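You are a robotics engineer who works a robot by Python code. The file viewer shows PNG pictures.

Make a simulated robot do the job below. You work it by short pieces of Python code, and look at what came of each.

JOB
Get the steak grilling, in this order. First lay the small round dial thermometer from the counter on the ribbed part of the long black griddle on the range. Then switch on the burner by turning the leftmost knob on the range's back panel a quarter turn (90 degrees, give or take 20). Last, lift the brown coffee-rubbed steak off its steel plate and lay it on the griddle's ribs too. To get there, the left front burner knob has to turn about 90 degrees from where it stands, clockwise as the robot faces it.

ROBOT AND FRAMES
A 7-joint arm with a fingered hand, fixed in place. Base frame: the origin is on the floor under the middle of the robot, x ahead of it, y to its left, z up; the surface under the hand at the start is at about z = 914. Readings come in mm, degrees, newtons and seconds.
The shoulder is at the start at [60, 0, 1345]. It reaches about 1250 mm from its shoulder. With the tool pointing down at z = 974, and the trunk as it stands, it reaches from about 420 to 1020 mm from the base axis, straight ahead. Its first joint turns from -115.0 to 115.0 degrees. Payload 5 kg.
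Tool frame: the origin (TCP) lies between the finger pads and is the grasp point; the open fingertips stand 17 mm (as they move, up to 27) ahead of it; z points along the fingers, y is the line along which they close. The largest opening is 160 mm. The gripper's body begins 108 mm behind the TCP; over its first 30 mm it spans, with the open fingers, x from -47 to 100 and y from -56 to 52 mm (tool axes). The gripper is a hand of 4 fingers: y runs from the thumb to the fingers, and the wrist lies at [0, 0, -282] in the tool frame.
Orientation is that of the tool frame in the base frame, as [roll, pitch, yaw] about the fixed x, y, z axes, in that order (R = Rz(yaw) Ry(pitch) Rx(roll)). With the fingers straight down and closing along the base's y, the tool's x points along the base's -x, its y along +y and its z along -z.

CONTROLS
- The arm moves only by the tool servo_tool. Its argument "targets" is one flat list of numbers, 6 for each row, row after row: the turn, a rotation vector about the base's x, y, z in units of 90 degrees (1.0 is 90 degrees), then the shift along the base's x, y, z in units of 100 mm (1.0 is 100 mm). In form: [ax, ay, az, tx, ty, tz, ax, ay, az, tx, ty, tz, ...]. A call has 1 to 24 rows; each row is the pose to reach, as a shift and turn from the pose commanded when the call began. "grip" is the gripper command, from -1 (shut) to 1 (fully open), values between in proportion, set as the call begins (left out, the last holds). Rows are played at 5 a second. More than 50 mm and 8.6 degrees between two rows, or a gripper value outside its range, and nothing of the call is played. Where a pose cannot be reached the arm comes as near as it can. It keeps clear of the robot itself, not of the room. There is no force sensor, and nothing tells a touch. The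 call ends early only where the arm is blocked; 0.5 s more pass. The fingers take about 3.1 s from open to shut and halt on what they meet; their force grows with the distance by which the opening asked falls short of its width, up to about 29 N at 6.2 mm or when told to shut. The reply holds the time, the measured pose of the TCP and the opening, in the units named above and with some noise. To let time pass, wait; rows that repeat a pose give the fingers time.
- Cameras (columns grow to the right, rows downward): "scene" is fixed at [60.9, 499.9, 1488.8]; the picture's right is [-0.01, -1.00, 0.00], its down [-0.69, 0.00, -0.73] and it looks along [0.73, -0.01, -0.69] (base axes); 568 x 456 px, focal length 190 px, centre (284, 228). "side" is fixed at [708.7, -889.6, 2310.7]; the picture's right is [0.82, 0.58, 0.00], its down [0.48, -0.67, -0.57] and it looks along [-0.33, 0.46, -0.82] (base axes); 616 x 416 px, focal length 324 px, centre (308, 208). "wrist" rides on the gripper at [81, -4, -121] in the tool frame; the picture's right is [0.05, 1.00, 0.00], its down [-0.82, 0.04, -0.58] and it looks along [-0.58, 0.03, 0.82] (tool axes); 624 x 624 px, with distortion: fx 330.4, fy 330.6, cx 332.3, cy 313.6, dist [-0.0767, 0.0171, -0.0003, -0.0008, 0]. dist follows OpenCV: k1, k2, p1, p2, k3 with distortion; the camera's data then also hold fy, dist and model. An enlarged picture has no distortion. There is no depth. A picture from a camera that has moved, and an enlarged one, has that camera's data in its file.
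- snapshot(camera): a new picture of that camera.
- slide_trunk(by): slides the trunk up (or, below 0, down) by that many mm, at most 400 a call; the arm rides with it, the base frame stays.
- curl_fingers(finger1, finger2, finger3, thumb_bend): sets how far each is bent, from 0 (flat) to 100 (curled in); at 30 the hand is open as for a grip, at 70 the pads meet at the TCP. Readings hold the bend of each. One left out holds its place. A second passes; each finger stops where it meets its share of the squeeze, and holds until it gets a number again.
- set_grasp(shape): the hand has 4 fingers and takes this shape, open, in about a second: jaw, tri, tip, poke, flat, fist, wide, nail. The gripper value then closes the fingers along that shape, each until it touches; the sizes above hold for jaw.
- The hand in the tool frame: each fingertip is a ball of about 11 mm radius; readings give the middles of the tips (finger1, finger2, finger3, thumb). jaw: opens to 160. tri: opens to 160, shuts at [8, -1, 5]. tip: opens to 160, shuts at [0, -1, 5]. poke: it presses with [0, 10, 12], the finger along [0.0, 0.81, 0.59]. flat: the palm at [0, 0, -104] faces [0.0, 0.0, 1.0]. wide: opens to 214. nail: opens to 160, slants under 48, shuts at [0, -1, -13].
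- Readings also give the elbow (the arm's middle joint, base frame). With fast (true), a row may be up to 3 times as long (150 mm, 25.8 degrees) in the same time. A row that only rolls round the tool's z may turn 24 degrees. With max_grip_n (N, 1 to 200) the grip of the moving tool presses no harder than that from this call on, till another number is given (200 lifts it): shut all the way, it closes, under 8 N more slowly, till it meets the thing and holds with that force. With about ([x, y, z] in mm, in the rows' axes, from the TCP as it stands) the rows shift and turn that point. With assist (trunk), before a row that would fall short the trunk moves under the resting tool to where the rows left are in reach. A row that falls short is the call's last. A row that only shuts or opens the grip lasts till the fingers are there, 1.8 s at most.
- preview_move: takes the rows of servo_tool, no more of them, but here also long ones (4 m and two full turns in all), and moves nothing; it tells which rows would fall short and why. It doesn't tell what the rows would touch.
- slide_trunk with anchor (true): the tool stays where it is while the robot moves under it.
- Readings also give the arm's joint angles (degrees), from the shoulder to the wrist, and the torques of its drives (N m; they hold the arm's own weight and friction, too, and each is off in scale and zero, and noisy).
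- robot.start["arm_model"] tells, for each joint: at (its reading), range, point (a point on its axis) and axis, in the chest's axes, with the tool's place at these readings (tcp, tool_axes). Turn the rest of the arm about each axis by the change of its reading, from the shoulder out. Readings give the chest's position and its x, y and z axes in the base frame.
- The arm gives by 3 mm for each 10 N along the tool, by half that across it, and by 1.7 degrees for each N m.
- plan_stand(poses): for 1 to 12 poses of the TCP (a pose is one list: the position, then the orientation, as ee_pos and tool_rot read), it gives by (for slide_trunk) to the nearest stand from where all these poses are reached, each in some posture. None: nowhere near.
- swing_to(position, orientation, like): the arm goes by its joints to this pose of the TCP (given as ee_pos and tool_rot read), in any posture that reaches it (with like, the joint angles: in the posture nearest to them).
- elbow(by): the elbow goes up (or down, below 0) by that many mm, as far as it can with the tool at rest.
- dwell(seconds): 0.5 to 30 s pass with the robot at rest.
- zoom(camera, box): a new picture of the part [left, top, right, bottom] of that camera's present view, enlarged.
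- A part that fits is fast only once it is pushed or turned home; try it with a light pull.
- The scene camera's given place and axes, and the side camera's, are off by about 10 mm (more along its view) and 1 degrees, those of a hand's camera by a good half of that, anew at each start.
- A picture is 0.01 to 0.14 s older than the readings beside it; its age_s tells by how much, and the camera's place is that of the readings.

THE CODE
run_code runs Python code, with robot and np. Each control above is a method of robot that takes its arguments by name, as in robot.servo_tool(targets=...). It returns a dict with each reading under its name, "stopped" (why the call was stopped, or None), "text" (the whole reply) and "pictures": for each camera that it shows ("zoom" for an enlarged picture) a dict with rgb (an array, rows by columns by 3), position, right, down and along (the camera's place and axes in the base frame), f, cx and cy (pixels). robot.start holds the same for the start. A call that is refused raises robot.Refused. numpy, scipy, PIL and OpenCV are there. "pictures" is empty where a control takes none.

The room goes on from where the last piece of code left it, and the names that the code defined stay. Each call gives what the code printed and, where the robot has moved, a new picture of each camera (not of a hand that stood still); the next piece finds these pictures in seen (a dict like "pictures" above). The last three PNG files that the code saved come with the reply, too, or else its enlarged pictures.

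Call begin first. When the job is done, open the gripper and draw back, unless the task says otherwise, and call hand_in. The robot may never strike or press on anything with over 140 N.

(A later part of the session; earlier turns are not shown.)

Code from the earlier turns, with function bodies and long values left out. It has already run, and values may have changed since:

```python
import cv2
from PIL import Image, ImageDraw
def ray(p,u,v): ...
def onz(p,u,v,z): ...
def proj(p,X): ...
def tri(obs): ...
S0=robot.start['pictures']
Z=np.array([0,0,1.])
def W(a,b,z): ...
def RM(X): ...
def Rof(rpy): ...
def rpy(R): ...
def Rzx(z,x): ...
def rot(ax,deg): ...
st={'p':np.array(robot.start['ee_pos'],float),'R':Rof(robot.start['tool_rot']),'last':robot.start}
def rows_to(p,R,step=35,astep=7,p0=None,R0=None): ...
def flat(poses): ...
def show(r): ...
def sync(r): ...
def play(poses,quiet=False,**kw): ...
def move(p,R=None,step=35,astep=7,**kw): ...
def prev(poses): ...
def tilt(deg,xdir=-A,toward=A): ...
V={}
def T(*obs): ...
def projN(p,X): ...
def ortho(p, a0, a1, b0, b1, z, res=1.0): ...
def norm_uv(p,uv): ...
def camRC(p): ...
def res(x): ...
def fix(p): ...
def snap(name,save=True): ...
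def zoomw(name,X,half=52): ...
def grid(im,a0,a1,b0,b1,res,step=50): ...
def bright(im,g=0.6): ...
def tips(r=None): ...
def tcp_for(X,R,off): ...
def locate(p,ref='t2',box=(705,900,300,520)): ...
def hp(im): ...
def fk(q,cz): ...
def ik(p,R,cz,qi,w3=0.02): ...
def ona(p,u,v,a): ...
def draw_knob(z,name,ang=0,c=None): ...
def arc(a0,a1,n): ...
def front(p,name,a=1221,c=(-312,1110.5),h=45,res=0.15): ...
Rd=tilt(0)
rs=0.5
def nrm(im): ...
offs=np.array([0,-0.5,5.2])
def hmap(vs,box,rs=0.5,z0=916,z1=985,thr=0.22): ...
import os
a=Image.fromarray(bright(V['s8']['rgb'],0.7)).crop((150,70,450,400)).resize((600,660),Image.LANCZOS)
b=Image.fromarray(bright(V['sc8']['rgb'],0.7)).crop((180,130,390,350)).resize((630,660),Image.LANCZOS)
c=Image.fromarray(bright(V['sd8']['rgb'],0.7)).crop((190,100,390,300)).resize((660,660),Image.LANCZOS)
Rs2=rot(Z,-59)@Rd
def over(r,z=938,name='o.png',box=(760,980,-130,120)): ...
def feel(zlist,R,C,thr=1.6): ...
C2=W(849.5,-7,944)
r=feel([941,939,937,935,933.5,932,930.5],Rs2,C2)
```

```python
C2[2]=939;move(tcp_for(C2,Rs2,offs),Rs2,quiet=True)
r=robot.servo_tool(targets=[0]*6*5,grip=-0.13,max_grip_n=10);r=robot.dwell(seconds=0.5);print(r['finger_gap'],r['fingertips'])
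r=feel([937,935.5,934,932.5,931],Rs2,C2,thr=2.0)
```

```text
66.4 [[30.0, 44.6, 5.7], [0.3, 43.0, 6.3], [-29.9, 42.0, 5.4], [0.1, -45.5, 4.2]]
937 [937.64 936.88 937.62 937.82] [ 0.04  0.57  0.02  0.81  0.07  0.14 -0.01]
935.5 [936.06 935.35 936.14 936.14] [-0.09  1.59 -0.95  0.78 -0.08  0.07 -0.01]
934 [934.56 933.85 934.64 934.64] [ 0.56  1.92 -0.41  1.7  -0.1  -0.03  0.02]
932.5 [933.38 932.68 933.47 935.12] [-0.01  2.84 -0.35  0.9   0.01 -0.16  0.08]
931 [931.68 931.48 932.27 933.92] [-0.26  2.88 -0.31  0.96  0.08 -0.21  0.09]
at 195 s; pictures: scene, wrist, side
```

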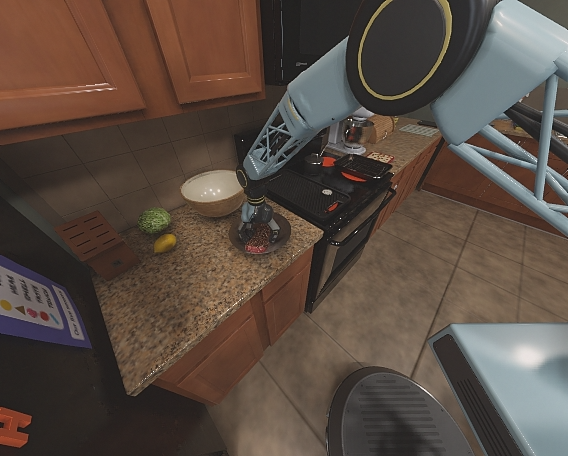

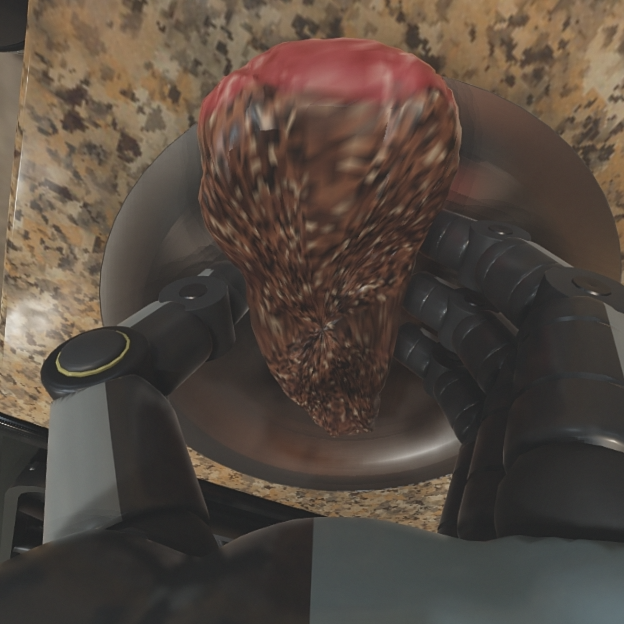

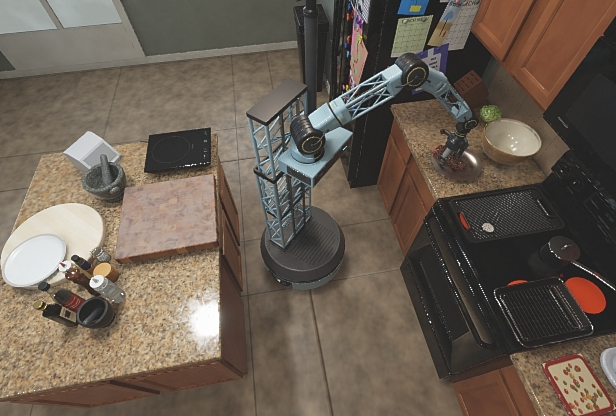

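```python
def views(tag):
    snap(tag,False)
    zs=robot.zoom(camera='scene',box=[222,190,298,262])['pictures']['zoom'];a=cv2.resize(bright(zs['rgb'],0.75),(620,500))
    zs=robot.zoom(camera='side',box=[418,120,498,190])['pictures']['zoom'];b=cv2.resize(bright(zs['rgb'],0.75),(700,500))
    c=cv2.resize(bright(V[tag]['rgb'],0.75)[20:480,100:560],(500,500))
    Image.fromarray(np.hstack([a,b,c])).save(tag+'.png')
views('v0')
for g,zz in ((-0.33,930.3),(-0.48,929.5)):
    r=robot.servo_tool(targets=[0]*6*4,grip=g,max_grip_n=20)
    C2[2]=zz;move(tcp_for(C2,Rs2,offs),Rs2,quiet=True);r=robot.dwell(seconds=1.0);st['last']=r
    print(r['finger_gap'],r['fingertips'],tips(r)[:,2],r['joint torques'])
    views('v1' if g>-0.4 else 'v2')
```

```text
55.5 [[30.9, 38.3, 6.4], [0.1, 38.7, 5.9], [-29.3, 36.5, 6.0], [-0.2, -41.1, 3.6]] [931.84 932.24 932.03 934.26] [2.85, -48.55, -1.92, -10.96, -0.14, 0.37, -0.46]
45.2 [[30.6, 32.7, 6.1], [-0.4, 33.4, 5.6], [-30.0, 33.0, 6.2], [0.4, -34.1, 3.2]] [932.22 932.62 931.91 934.78] [2.48, -48.4, -2.03, -11.25, -0.2, 0.56, -0.34]
at 201 s; pictures: scene, wrist, side, v0.png, v1.png, v2.png
```

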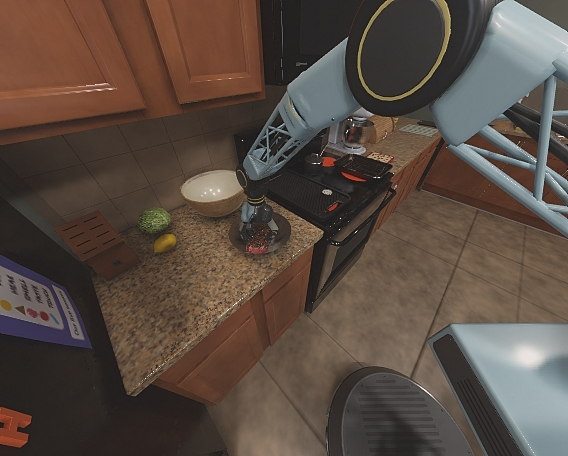

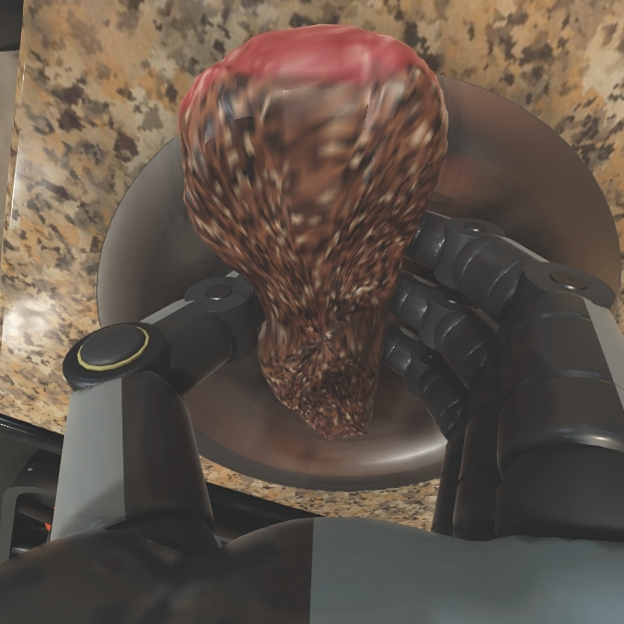

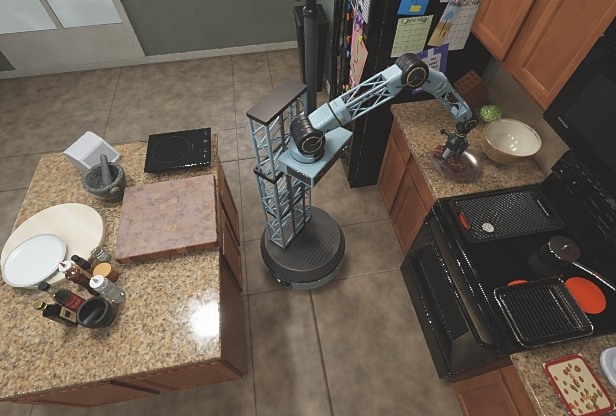

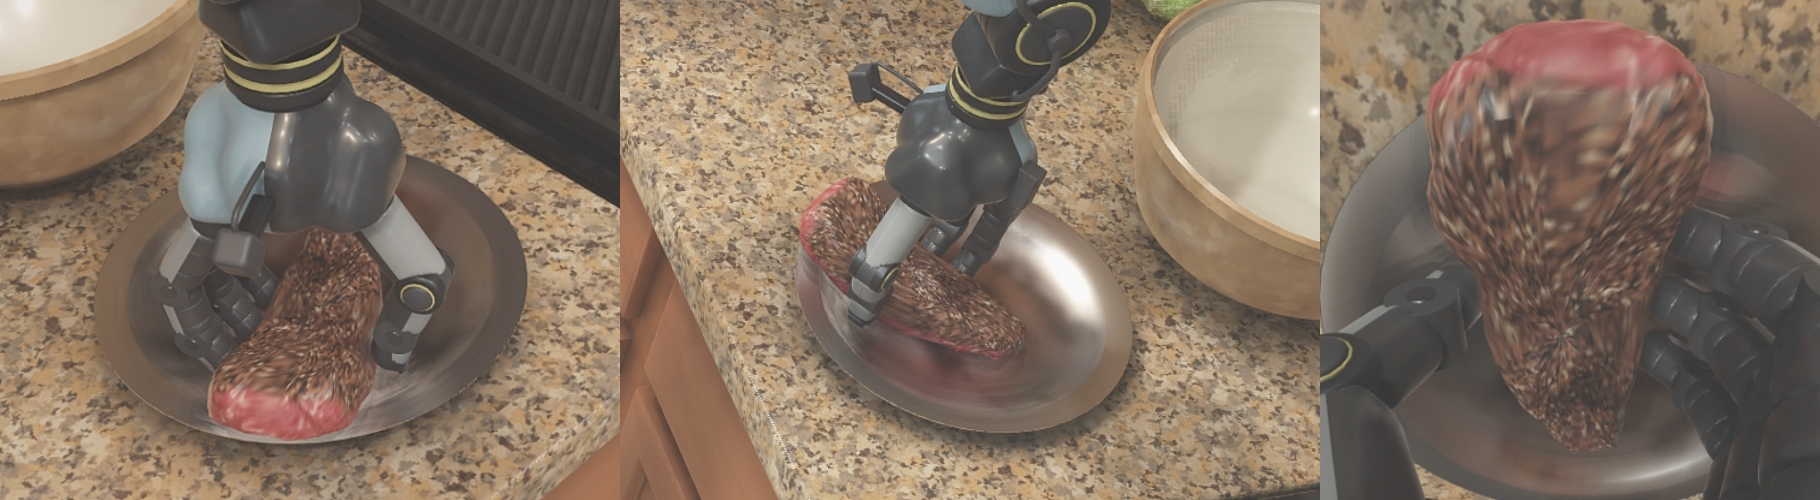

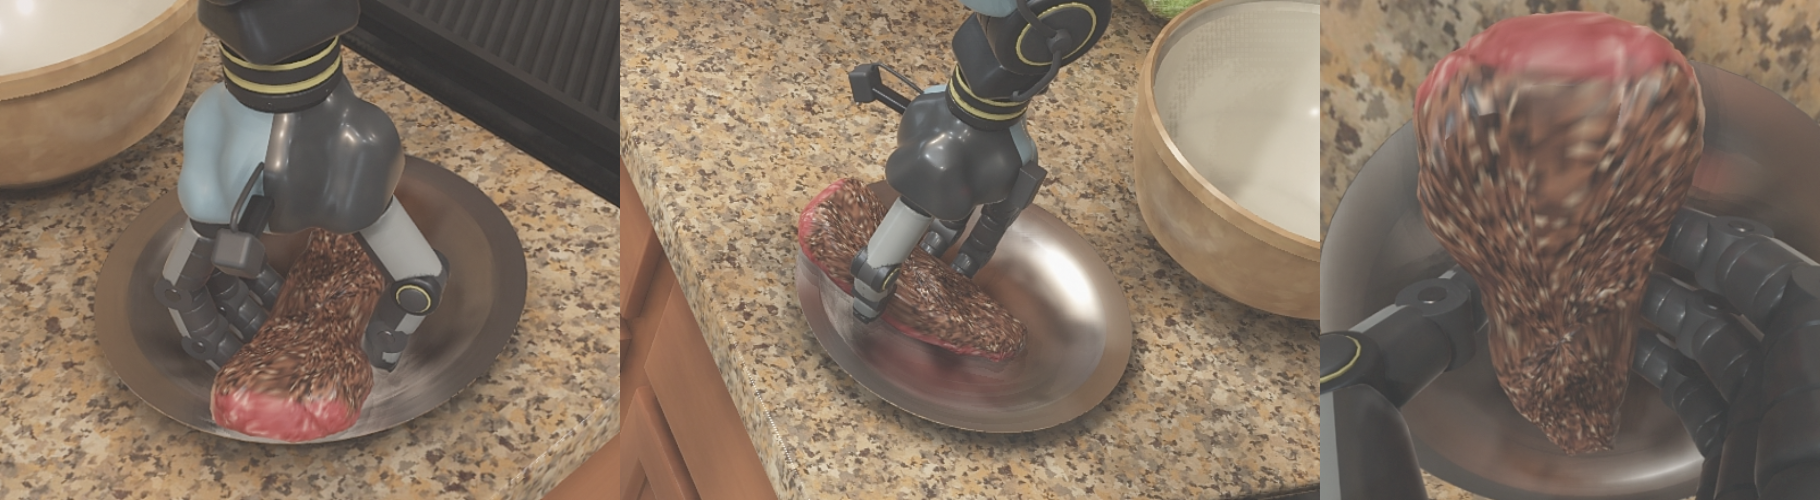

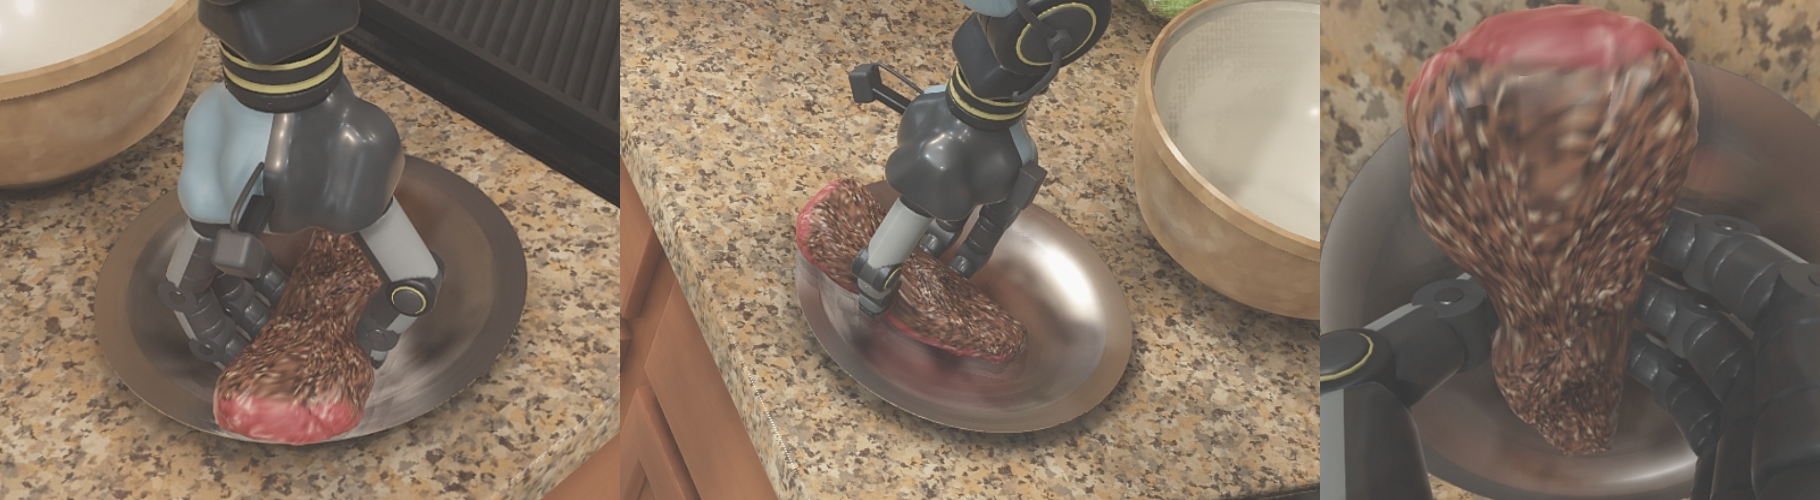

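```python
C2[2]=931;move(tcp_for(C2,Rs2,offs),Rs2,quiet=True)
r=robot.servo_tool(targets=[0]*6*5,grip=-0.58,max_grip_n=20);r=robot.dwell(seconds=0.8);print(r['finger_gap'],r['fingertips'])
p0=st['p'].copy()
r=move(p0+Z*35+W(12,-10,0),Rs2,step=6);print(r['fingertips'])
views('v3')
r=robot.dwell(seconds=3);print(r['finger_gap'],r['fingertips'],r['joint torques'])
views('v4')
```

```text
42.7 [[30.4, 32.6, 6.2], [0.0, 31.7, 7.2], [-30.2, 31.1, 6.2], [-0.9, -32.7, 3.2]]
t 205.5 pos [622.6, 596.7, 972.2] room [862.18 -18.31 972.2 ] rot [179.8, -0.1, 166.0] gap 42.1 stopped None
  q [-52.7, 57.4, -10.5, 73.8, 11.9, 49.7, -36.9] tq [2.34, -55.75, -2.35, -15.62, -0.12, 0.35, -0.37] elbow [ 483.17    7.85 1518.1 ] chest z 1286.6
[[30.4, 32.6, 6.2], [-0.1, 31.0, 5.7], [-29.4, 30.1, 5.5], [0.6, -33.5, 3.9]]
41.8 [[30.4, 32.6, 6.2], [-0.1, 31.0, 5.7], [-29.4, 30.1, 5.5], [0.6, -33.5, 3.9]] [2.13, -55.47, -2.46, -15.93, -0.05, 0.3, -0.41]
at 209 s; pictures: scene, wrist, side, v3.png, v4.png
```

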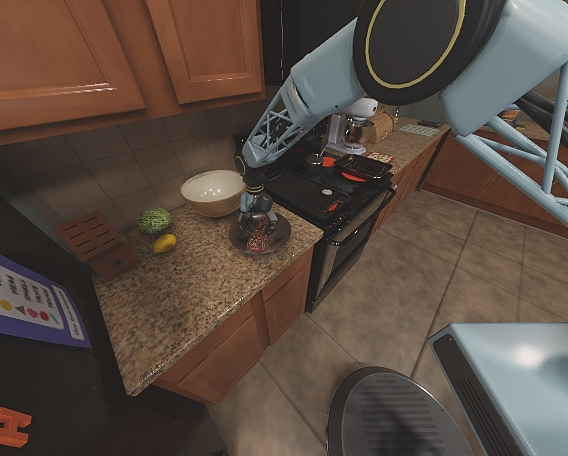

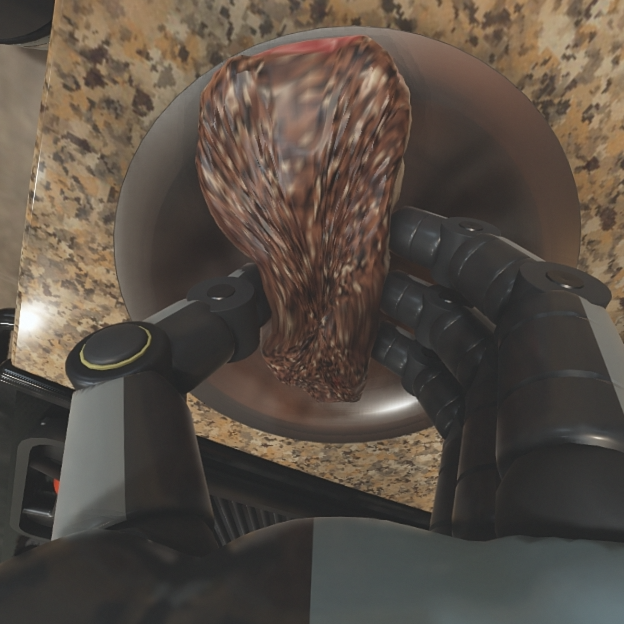

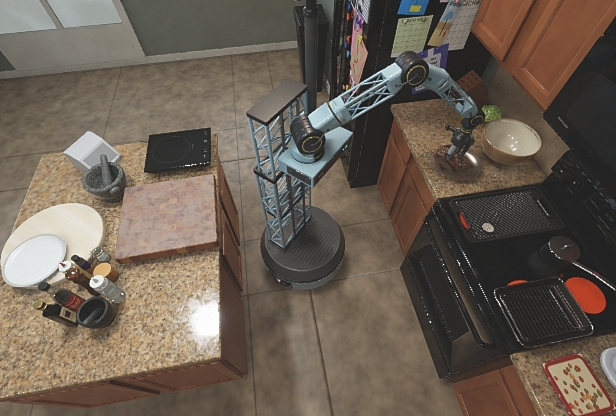

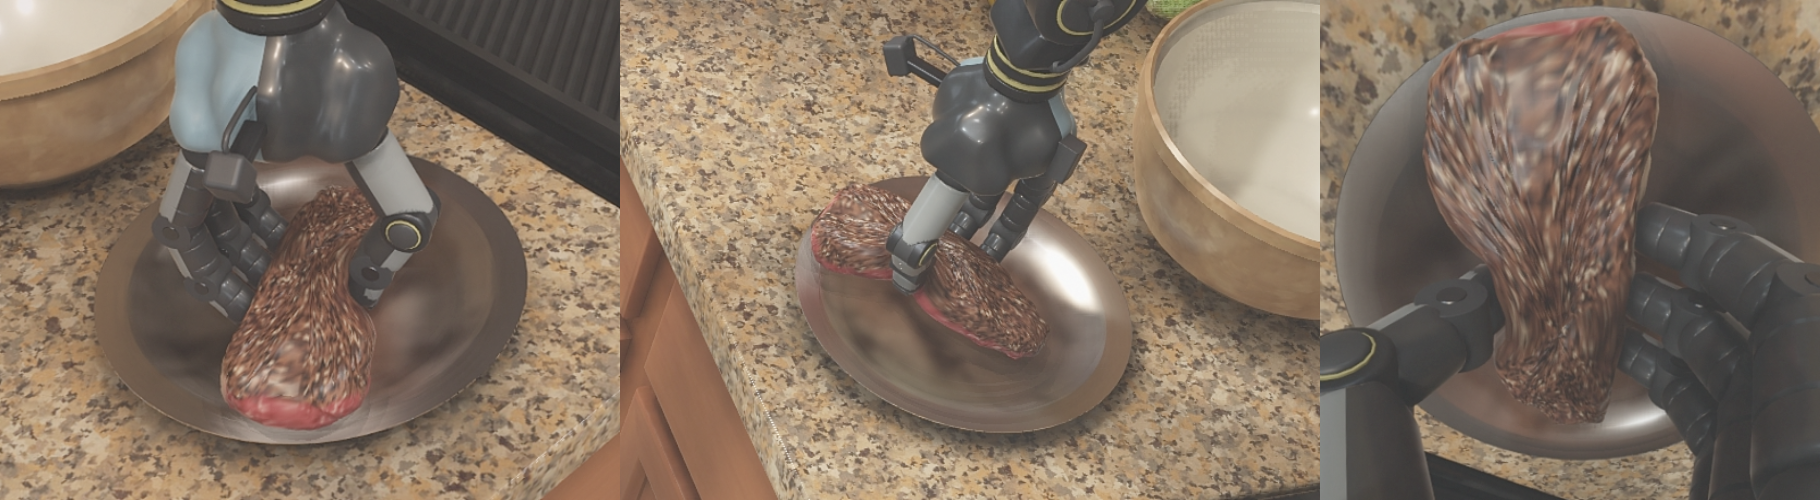

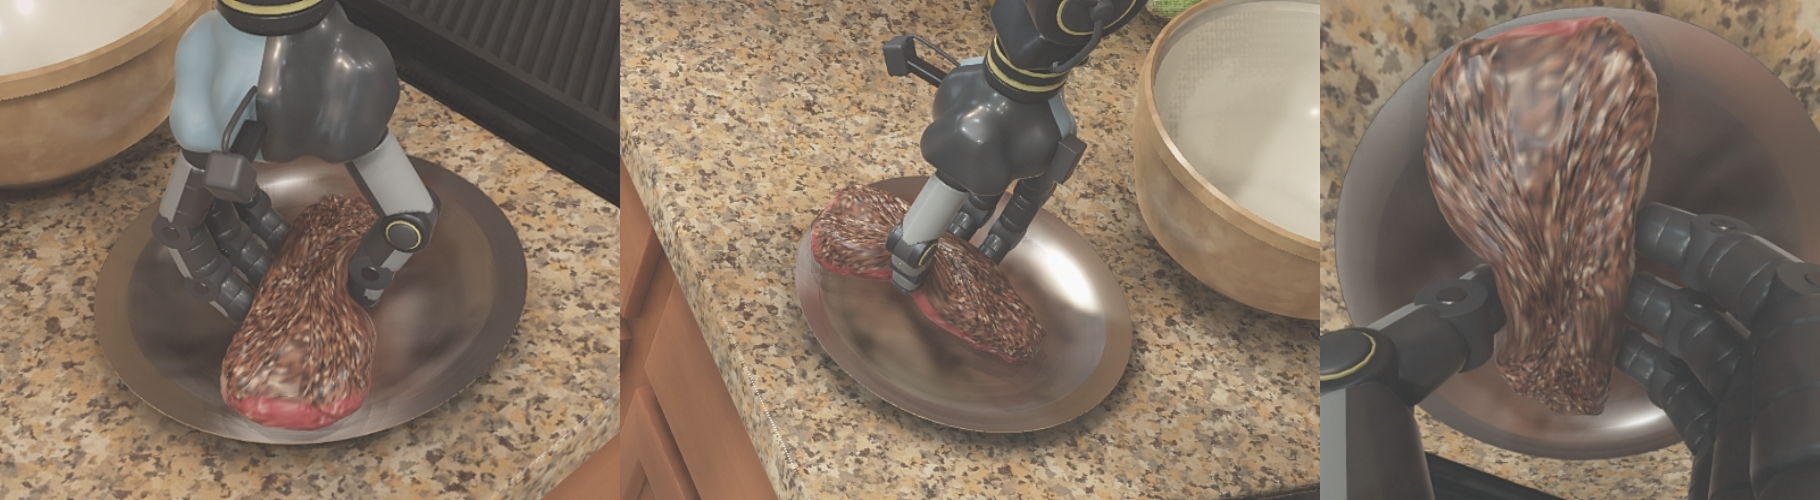

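```python
r=move(W(872,-28,1003),Rs2,step=7);print(r['fingertips'])
snap('v5',False)
r=robot.dwell(seconds=1.5);print(r['finger_gap'],r['fingertips'],r['joint torques']);st['last']=r
views('v6')
g=[cv2.cvtColor(V[n]['rgb'],cv2.COLOR_RGB2GRAY) for n in ('v4','v5','v6')]
pts=np.array([[300,120],[260,180],[350,180],[290,260],[360,250],[300,300],[350,300],[320,340]],np.float32)
for i in (0,1):
    q,s,e=cv2.calcOpticalFlowPyrLK(g[i],g[i+1],pts,None,winSize=(21,21));print((q-pts).ravel())
```

```text
t 210.0 pos [637.6, 597.2, 1002.8] room [ 873.14  -28.57 1002.8 ] rot [179.9, -0.2, 166.1] gap 41.7 stopped None
  q [-51.8, 56.3, -10.6, 71.6, 11.3, 53.0, -37.0] tq [3.01, -55.97, -2.39, -16.57, -0.14, 0.37, -0.49] elbow [ 480.69    1.98 1529.7 ] chest z 1286.6
[[30.4, 32.6, 6.2], [-0.1, 31.0, 5.7], [-29.4, 30.1, 5.5], [0.6, -33.5, 3.9]]
41.7 [[30.4, 32.6, 6.2], [-0.1, 31.0, 5.7], [-29.4, 30.1, 5.5], [0.6, -33.5, 3.9]] [1.99, -56.15, -2.36, -17.0, -0.12, 0.24, -0.37]
[-12.29  -0.92   1.55  -8.64  -3.85  -8.46  -0.3   -7.69  -4.    -6.65
  -0.2   -5.14  -2.39  -3.94  -0.38  -1.46]
[ 1.14 -1.35  1.6  -2.49 -0.14 -2.56  0.79 -3.24 -0.83 -2.43  0.72 -2.28
 -0.49 -1.57  0.14 -0.94]
at 212 s; pictures: scene, wrist, side, v6.png
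```

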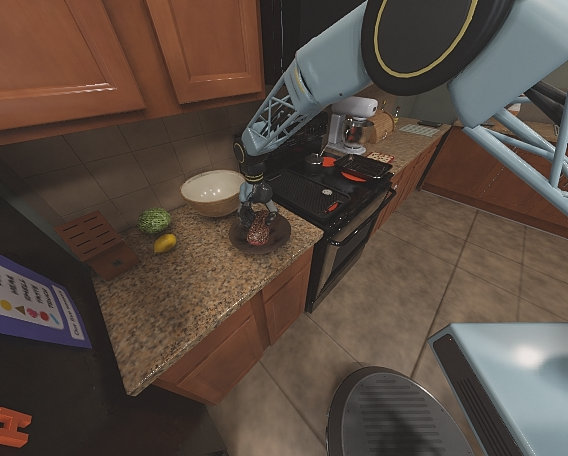

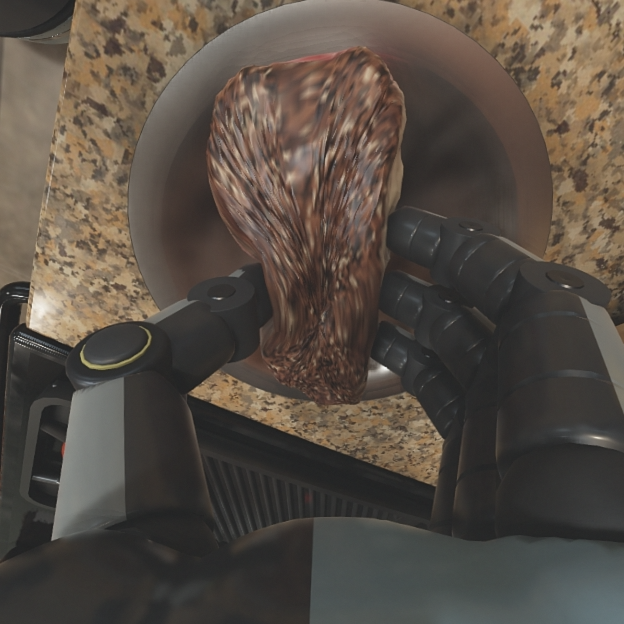

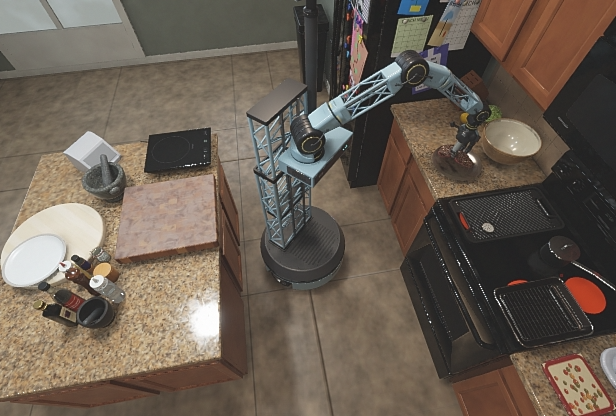

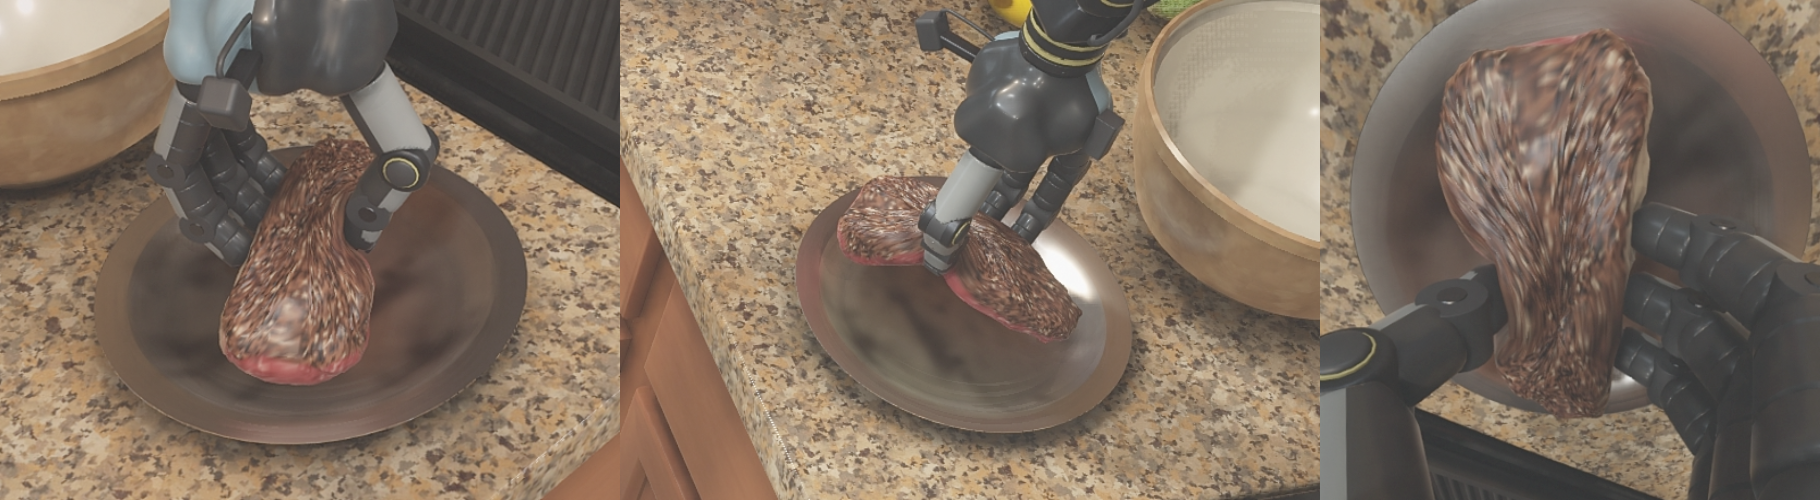

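```python
pa=st['p'].copy();pb=W(905,-370,1003);n=13;poses=[]
for i in range(1,n+1):
    s=i/n;s=0.35*s+0.65*(3*s*s-2*s**3)
    p=pa+(pb-pa)*s+Z*10*np.sin(np.pi*s)
    poses.append((p,rot(Z,-59*(1-s))@Rd))
poses+=[(W(905,-370,z),Rd) for z in (994,984,975,968)]
r=play(poses);print(r['fingertips'])
def views2(tag):
    snap(tag,False)
    zs=robot.zoom(camera='scene',box=[265,150,345,220])['pictures']['zoom'];a=cv2.resize(bright(zs['rgb'],0.7),(620,500))
    zs=robot.zoom(camera='side',box=[455,170,545,245])['pictures']['zoom'];b=cv2.resize(bright(zs['rgb'],0.7),(700,500))
    Image.fromarray(np.hstack([a,b])).save(tag+'.png')
views2('x1')
```

```text
t 215.3 pos [901.3, 377.2, 968.0] room [ 904.04 -370.59  968.  ] rot [179.8, -0.4, -135.1] gap 41.5 stopped None
  q [-23.1, 71.5, 2.9, 43.1, -3.0, 65.9, -109.6] tq [3.1, -62.36, 1.12, -18.66, -0.27, 0.36, -0.44] elbow [ 494.83 -221.89 1402.  ] chest z 1284.4
[[30.4, 30.5, 6.0], [-0.1, 30.2, 6.1], [-30.2, 29.4, 5.9], [0.9, -33.0, 4.2]]
at 215 s; pictures: scene, wrist, side, x1.png
```

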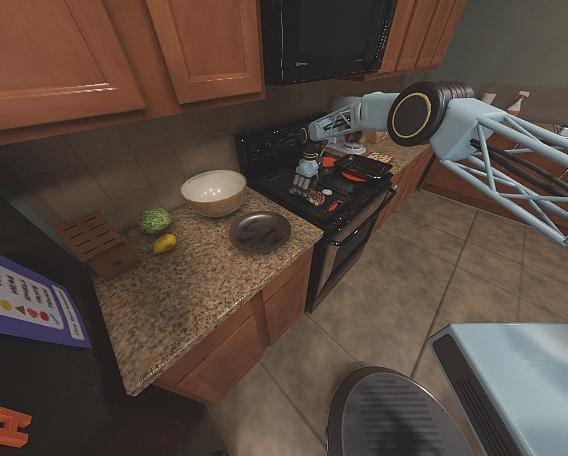

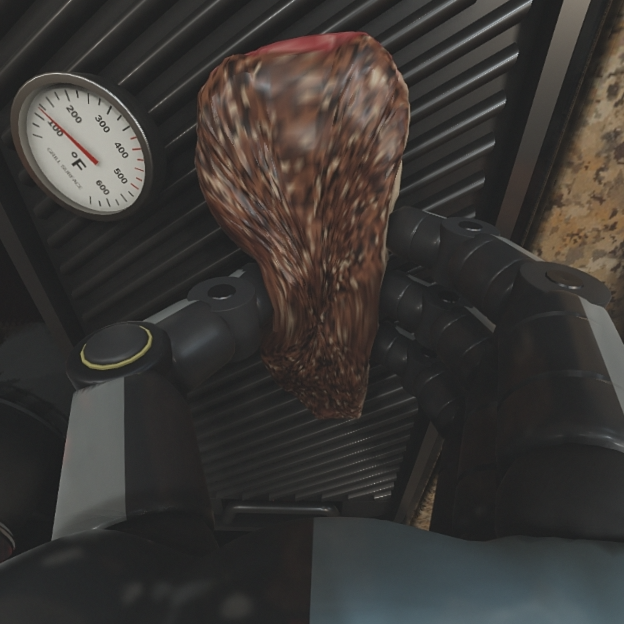

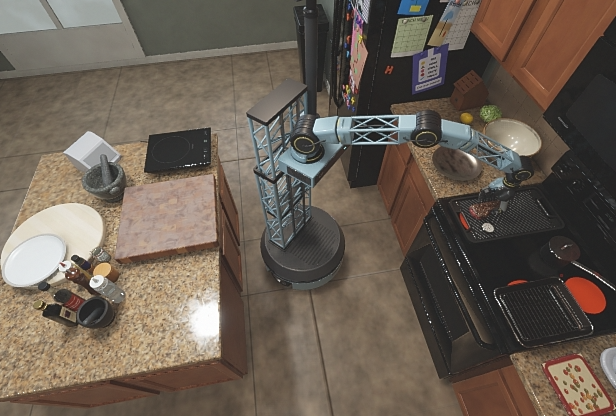

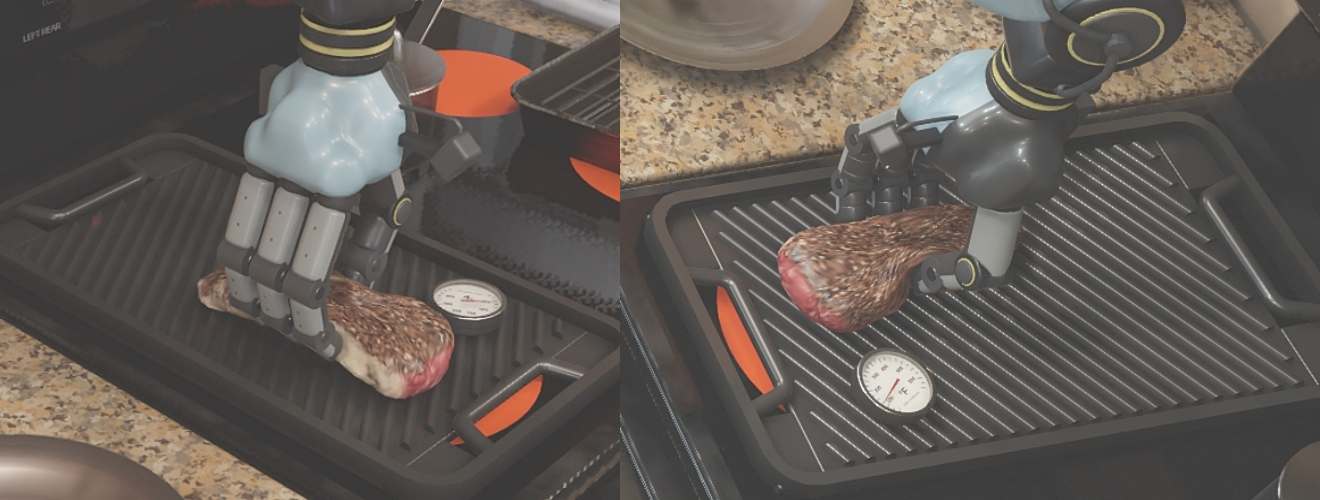

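```python
r=move(W(914,-370,952),Rd,step=4)
r=robot.servo_tool(targets=[0]*6*4,grip=-0.2);r=robot.servo_tool(targets=[0]*6*5,grip=0.2);r=robot.dwell(seconds=1.0);print(r['finger_gap'],r['fingertips'])
views2('x2')
```

```text
t 216.7 pos [908.2, 383.1, 956.8] room [ 913.09 -371.3   956.8 ] rot [-180.0, -0.3, -135.2] gap 41.6 stopped None
  q [-23.4, 74.1, 2.9, 39.2, -3.2, 67.1, -109.4] tq [0.95, -54.27, 2.09, -14.72, 0.35, -0.44, -0.37] elbow [ 497.87 -220.97 1380.5 ] chest z 1283.7
95.7 [[30.5, 57.5, 6.3], [0.0, 58.0, 5.8], [-30.2, 59.1, 5.9], [0.0, -61.0, 3.8]]
at 222 s; pictures: scene, wrist, side, x2.png
```

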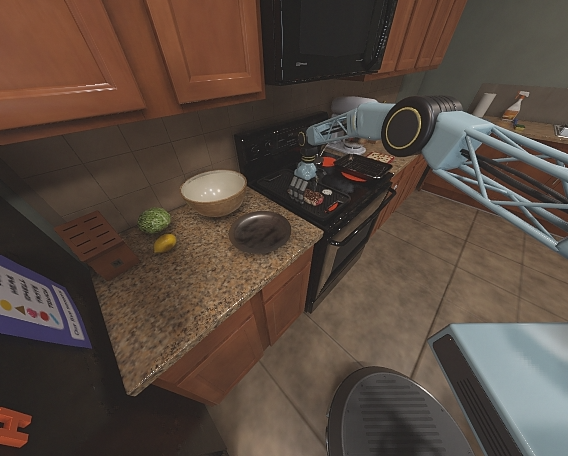

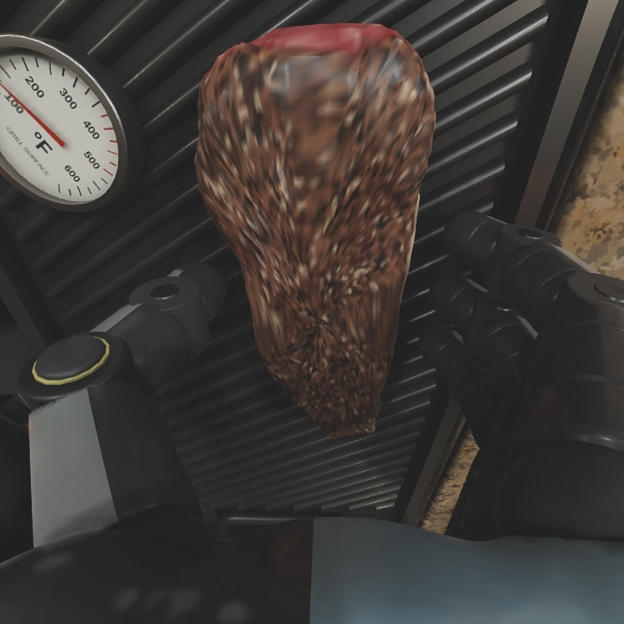

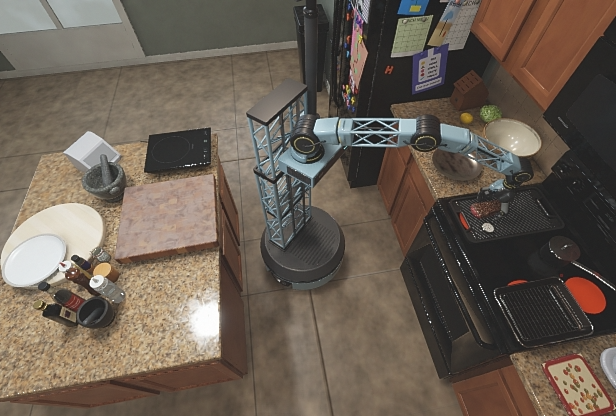

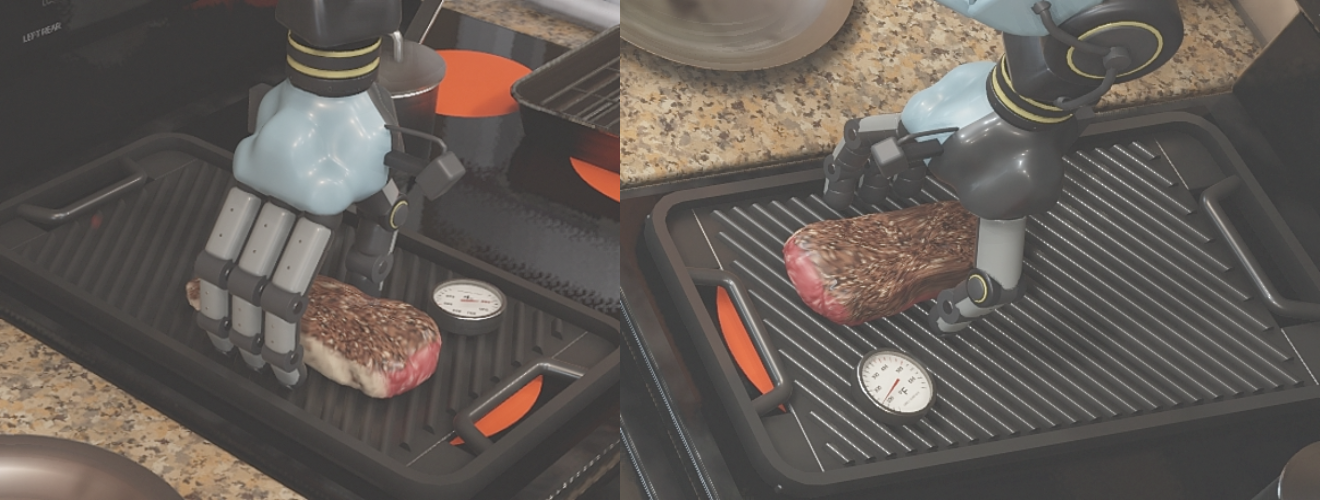

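```python
r=move(W(912,-370,1010),Rd,step=10)
r=move(W(800,-380,1160),tilt(12),step=25,grip=1);r=robot.dwell(seconds=3)
p=snap('e1',False)
grid(bright(ortho(p,700,1260,-600,-230,935,0.8)[0],0.75),700,1260,-600,-230,0.8).save('o.png')
z=zoomw('e1z',W(1230,-355,1110),70);front(z,'f.png',c=(-358,1110),h=85,res=0.28)
r=move(W(660,-300,1240),tilt(0),step=30);r=robot.dwell(seconds=2)
now=robot.snapshot(camera='scene')['pictures']['scene']['rgb'];now2=robot.snapshot(camera='side')['pictures']['side']['rgb']
a=np.hstack([cv2.resize(x[110:400,60:420],None,fx=2,fy=2) for x in (S0['scene']['rgb'],now)])
b=np.hstack([cv2.resize(x[80:400,376:616],None,fx=3,fy=3) for x in (S0['side']['rgb'],now2)])
Image.fromarray(bright(np.vstack([a,b]),0.8)).save('cmp.png')
```

```text
t 223.5 pos [906.6, 382.8, 1011.2] room [ 911.74 -370.38 1011.2 ] rot [179.9, -0.3, -135.1] gap 95.7 stopped None
  q [-23.9, 70.2, 1.3, 40.4, -1.3, 69.7, -110.1] tq [2.02, -57.76, 0.86, -17.36, -0.13, 0.47, -0.36] elbow [ 493.91 -215.88 1415.6 ] chest z 1285.6
t 225.6 pos [835.7, 295.2, 1158.8] room [ 799.67 -382.19 1158.8 ] rot [-180.0, 11.7, -135.1] gap 159.8 stopped None
  q [-15.9, 41.1, 5.2, 79.8, 2.3, 48.7, -116.7] tq [2.39, -47.79, 3.03, -17.07, -0.2, -0.13, -0.31] elbow [ 360.98 -215.88 1633.2 ] chest z 1285.1
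t 230.2 pos [677.9, 253.5, 1241.2] room [ 658.6 -300.1 1241.2] rot [179.8, -0.1, -135.1] gap 159.8 stopped None
  q [-19.8, 24.9, 3.2, 95.6, -1.3, 59.7, -111.7] tq [2.02, -37.67, 1.32, -16.41, 0.07, 0.34, -0.45] elbow [ 269.2  -145.45 1719.5 ] chest z 1284.4
at 232 s; pictures: scene, wrist, side, e1z.png, f.png, cmp.png
```

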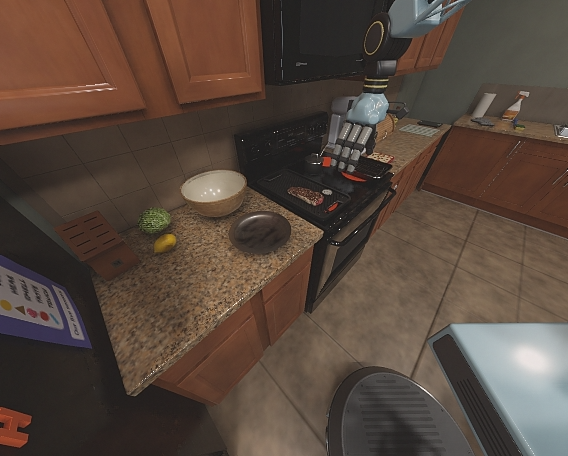

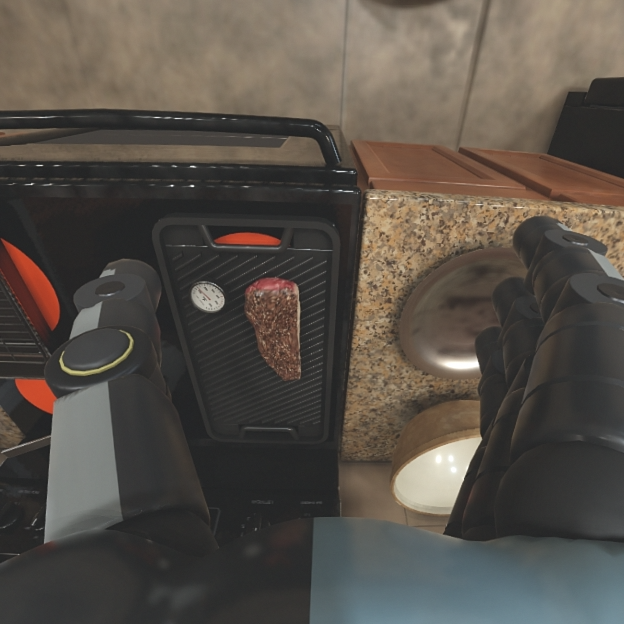

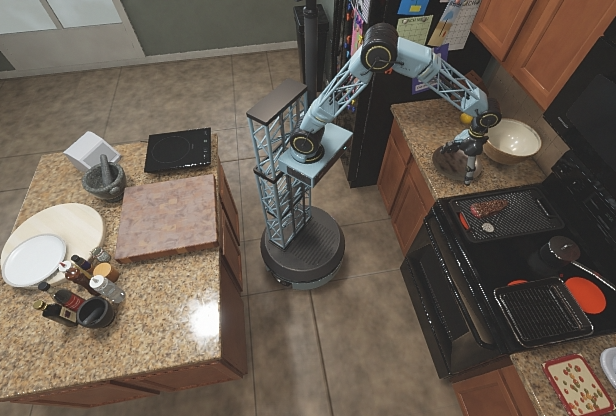

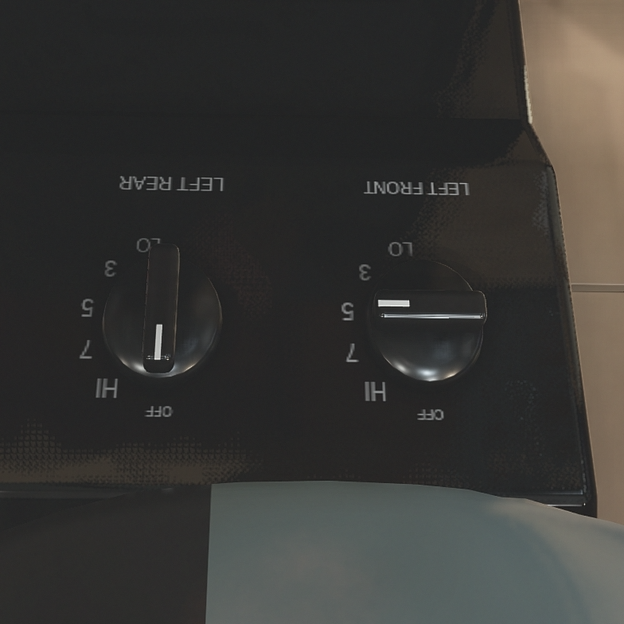

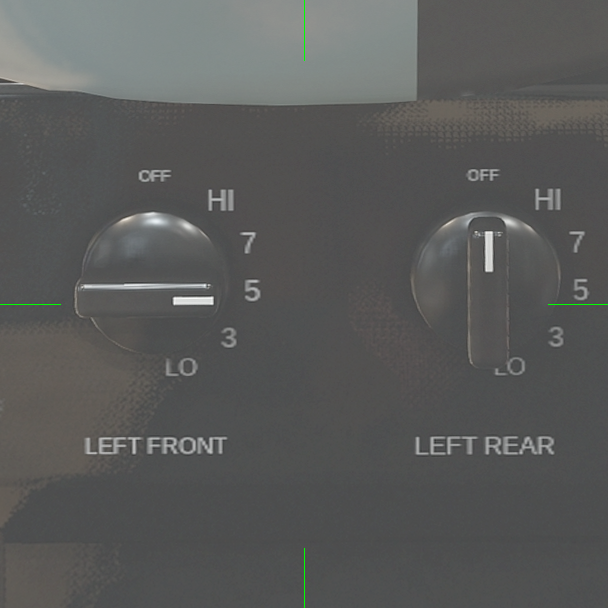

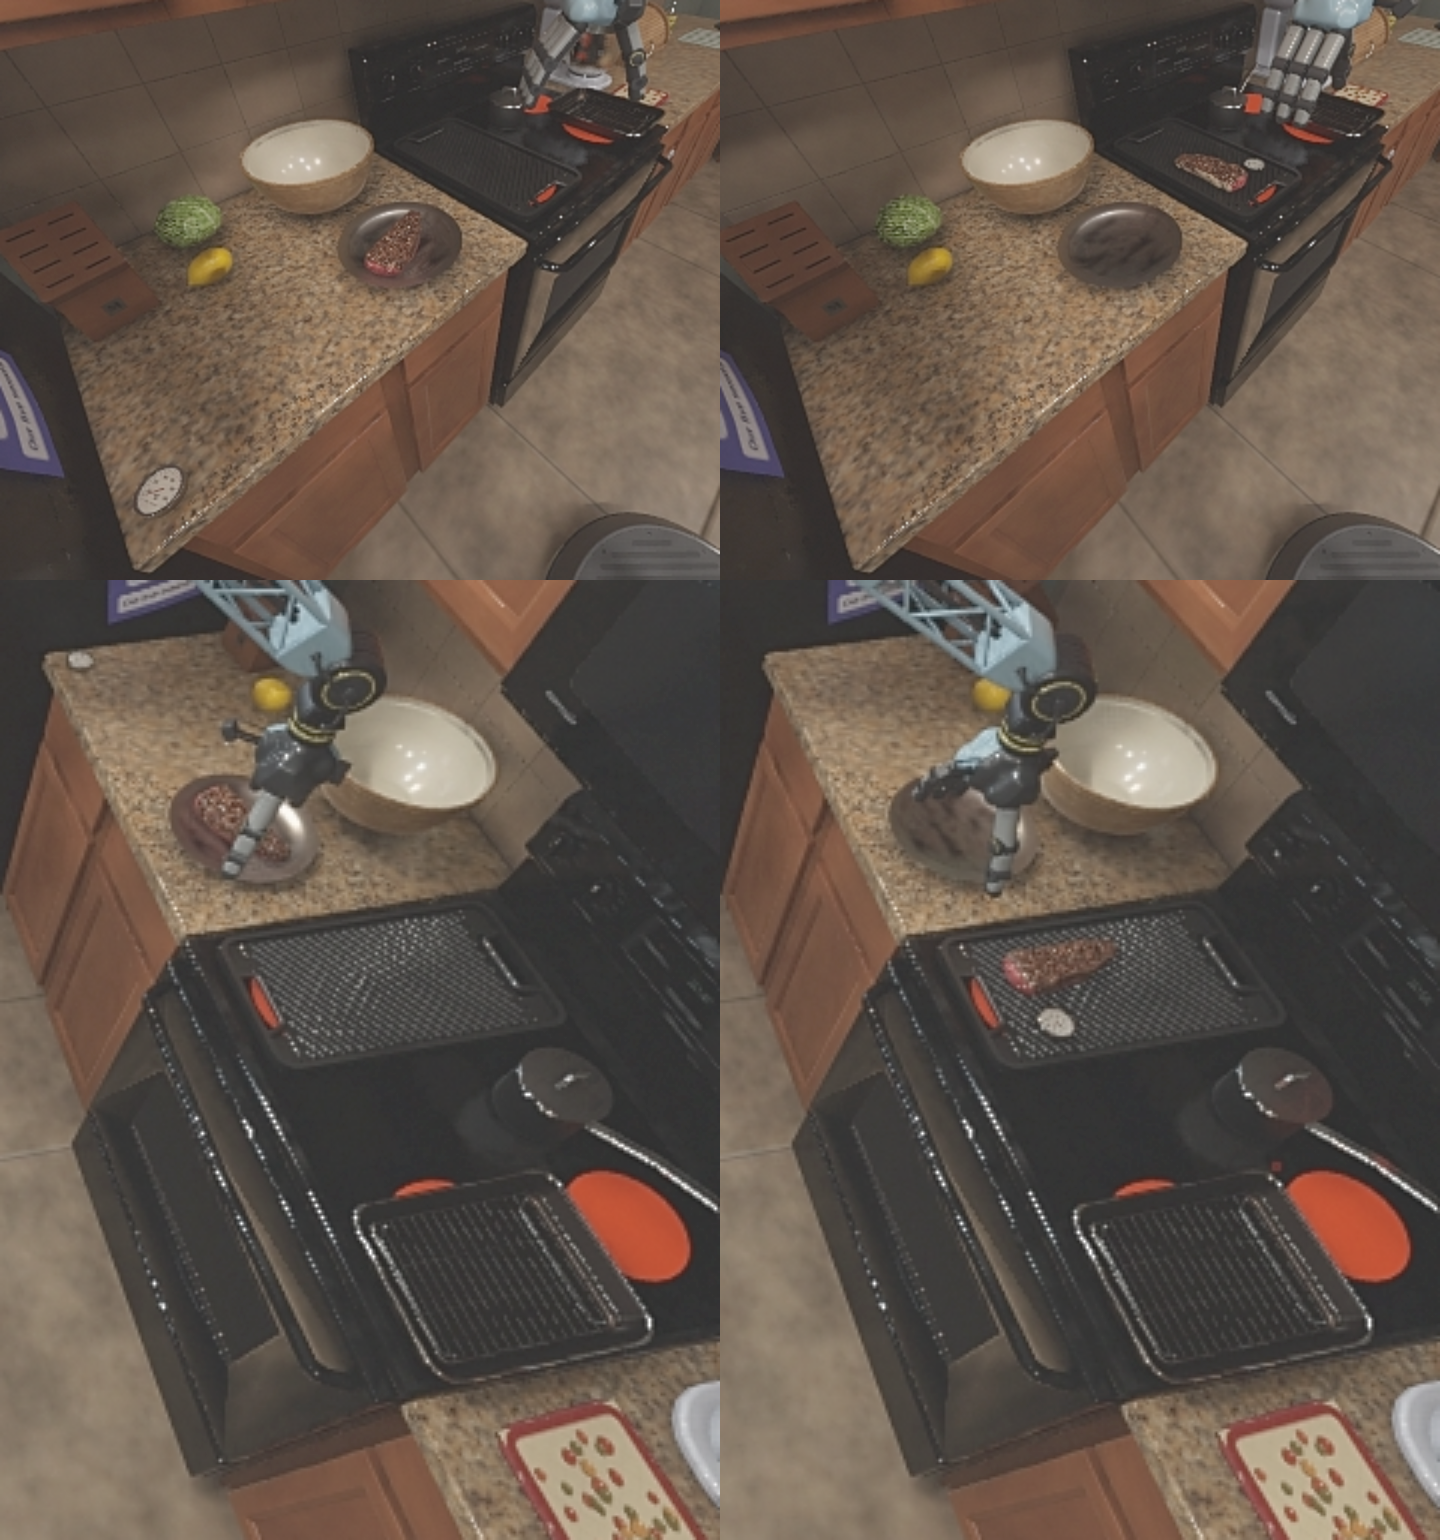

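Request:
hand_in()

```text
Handed in.
```

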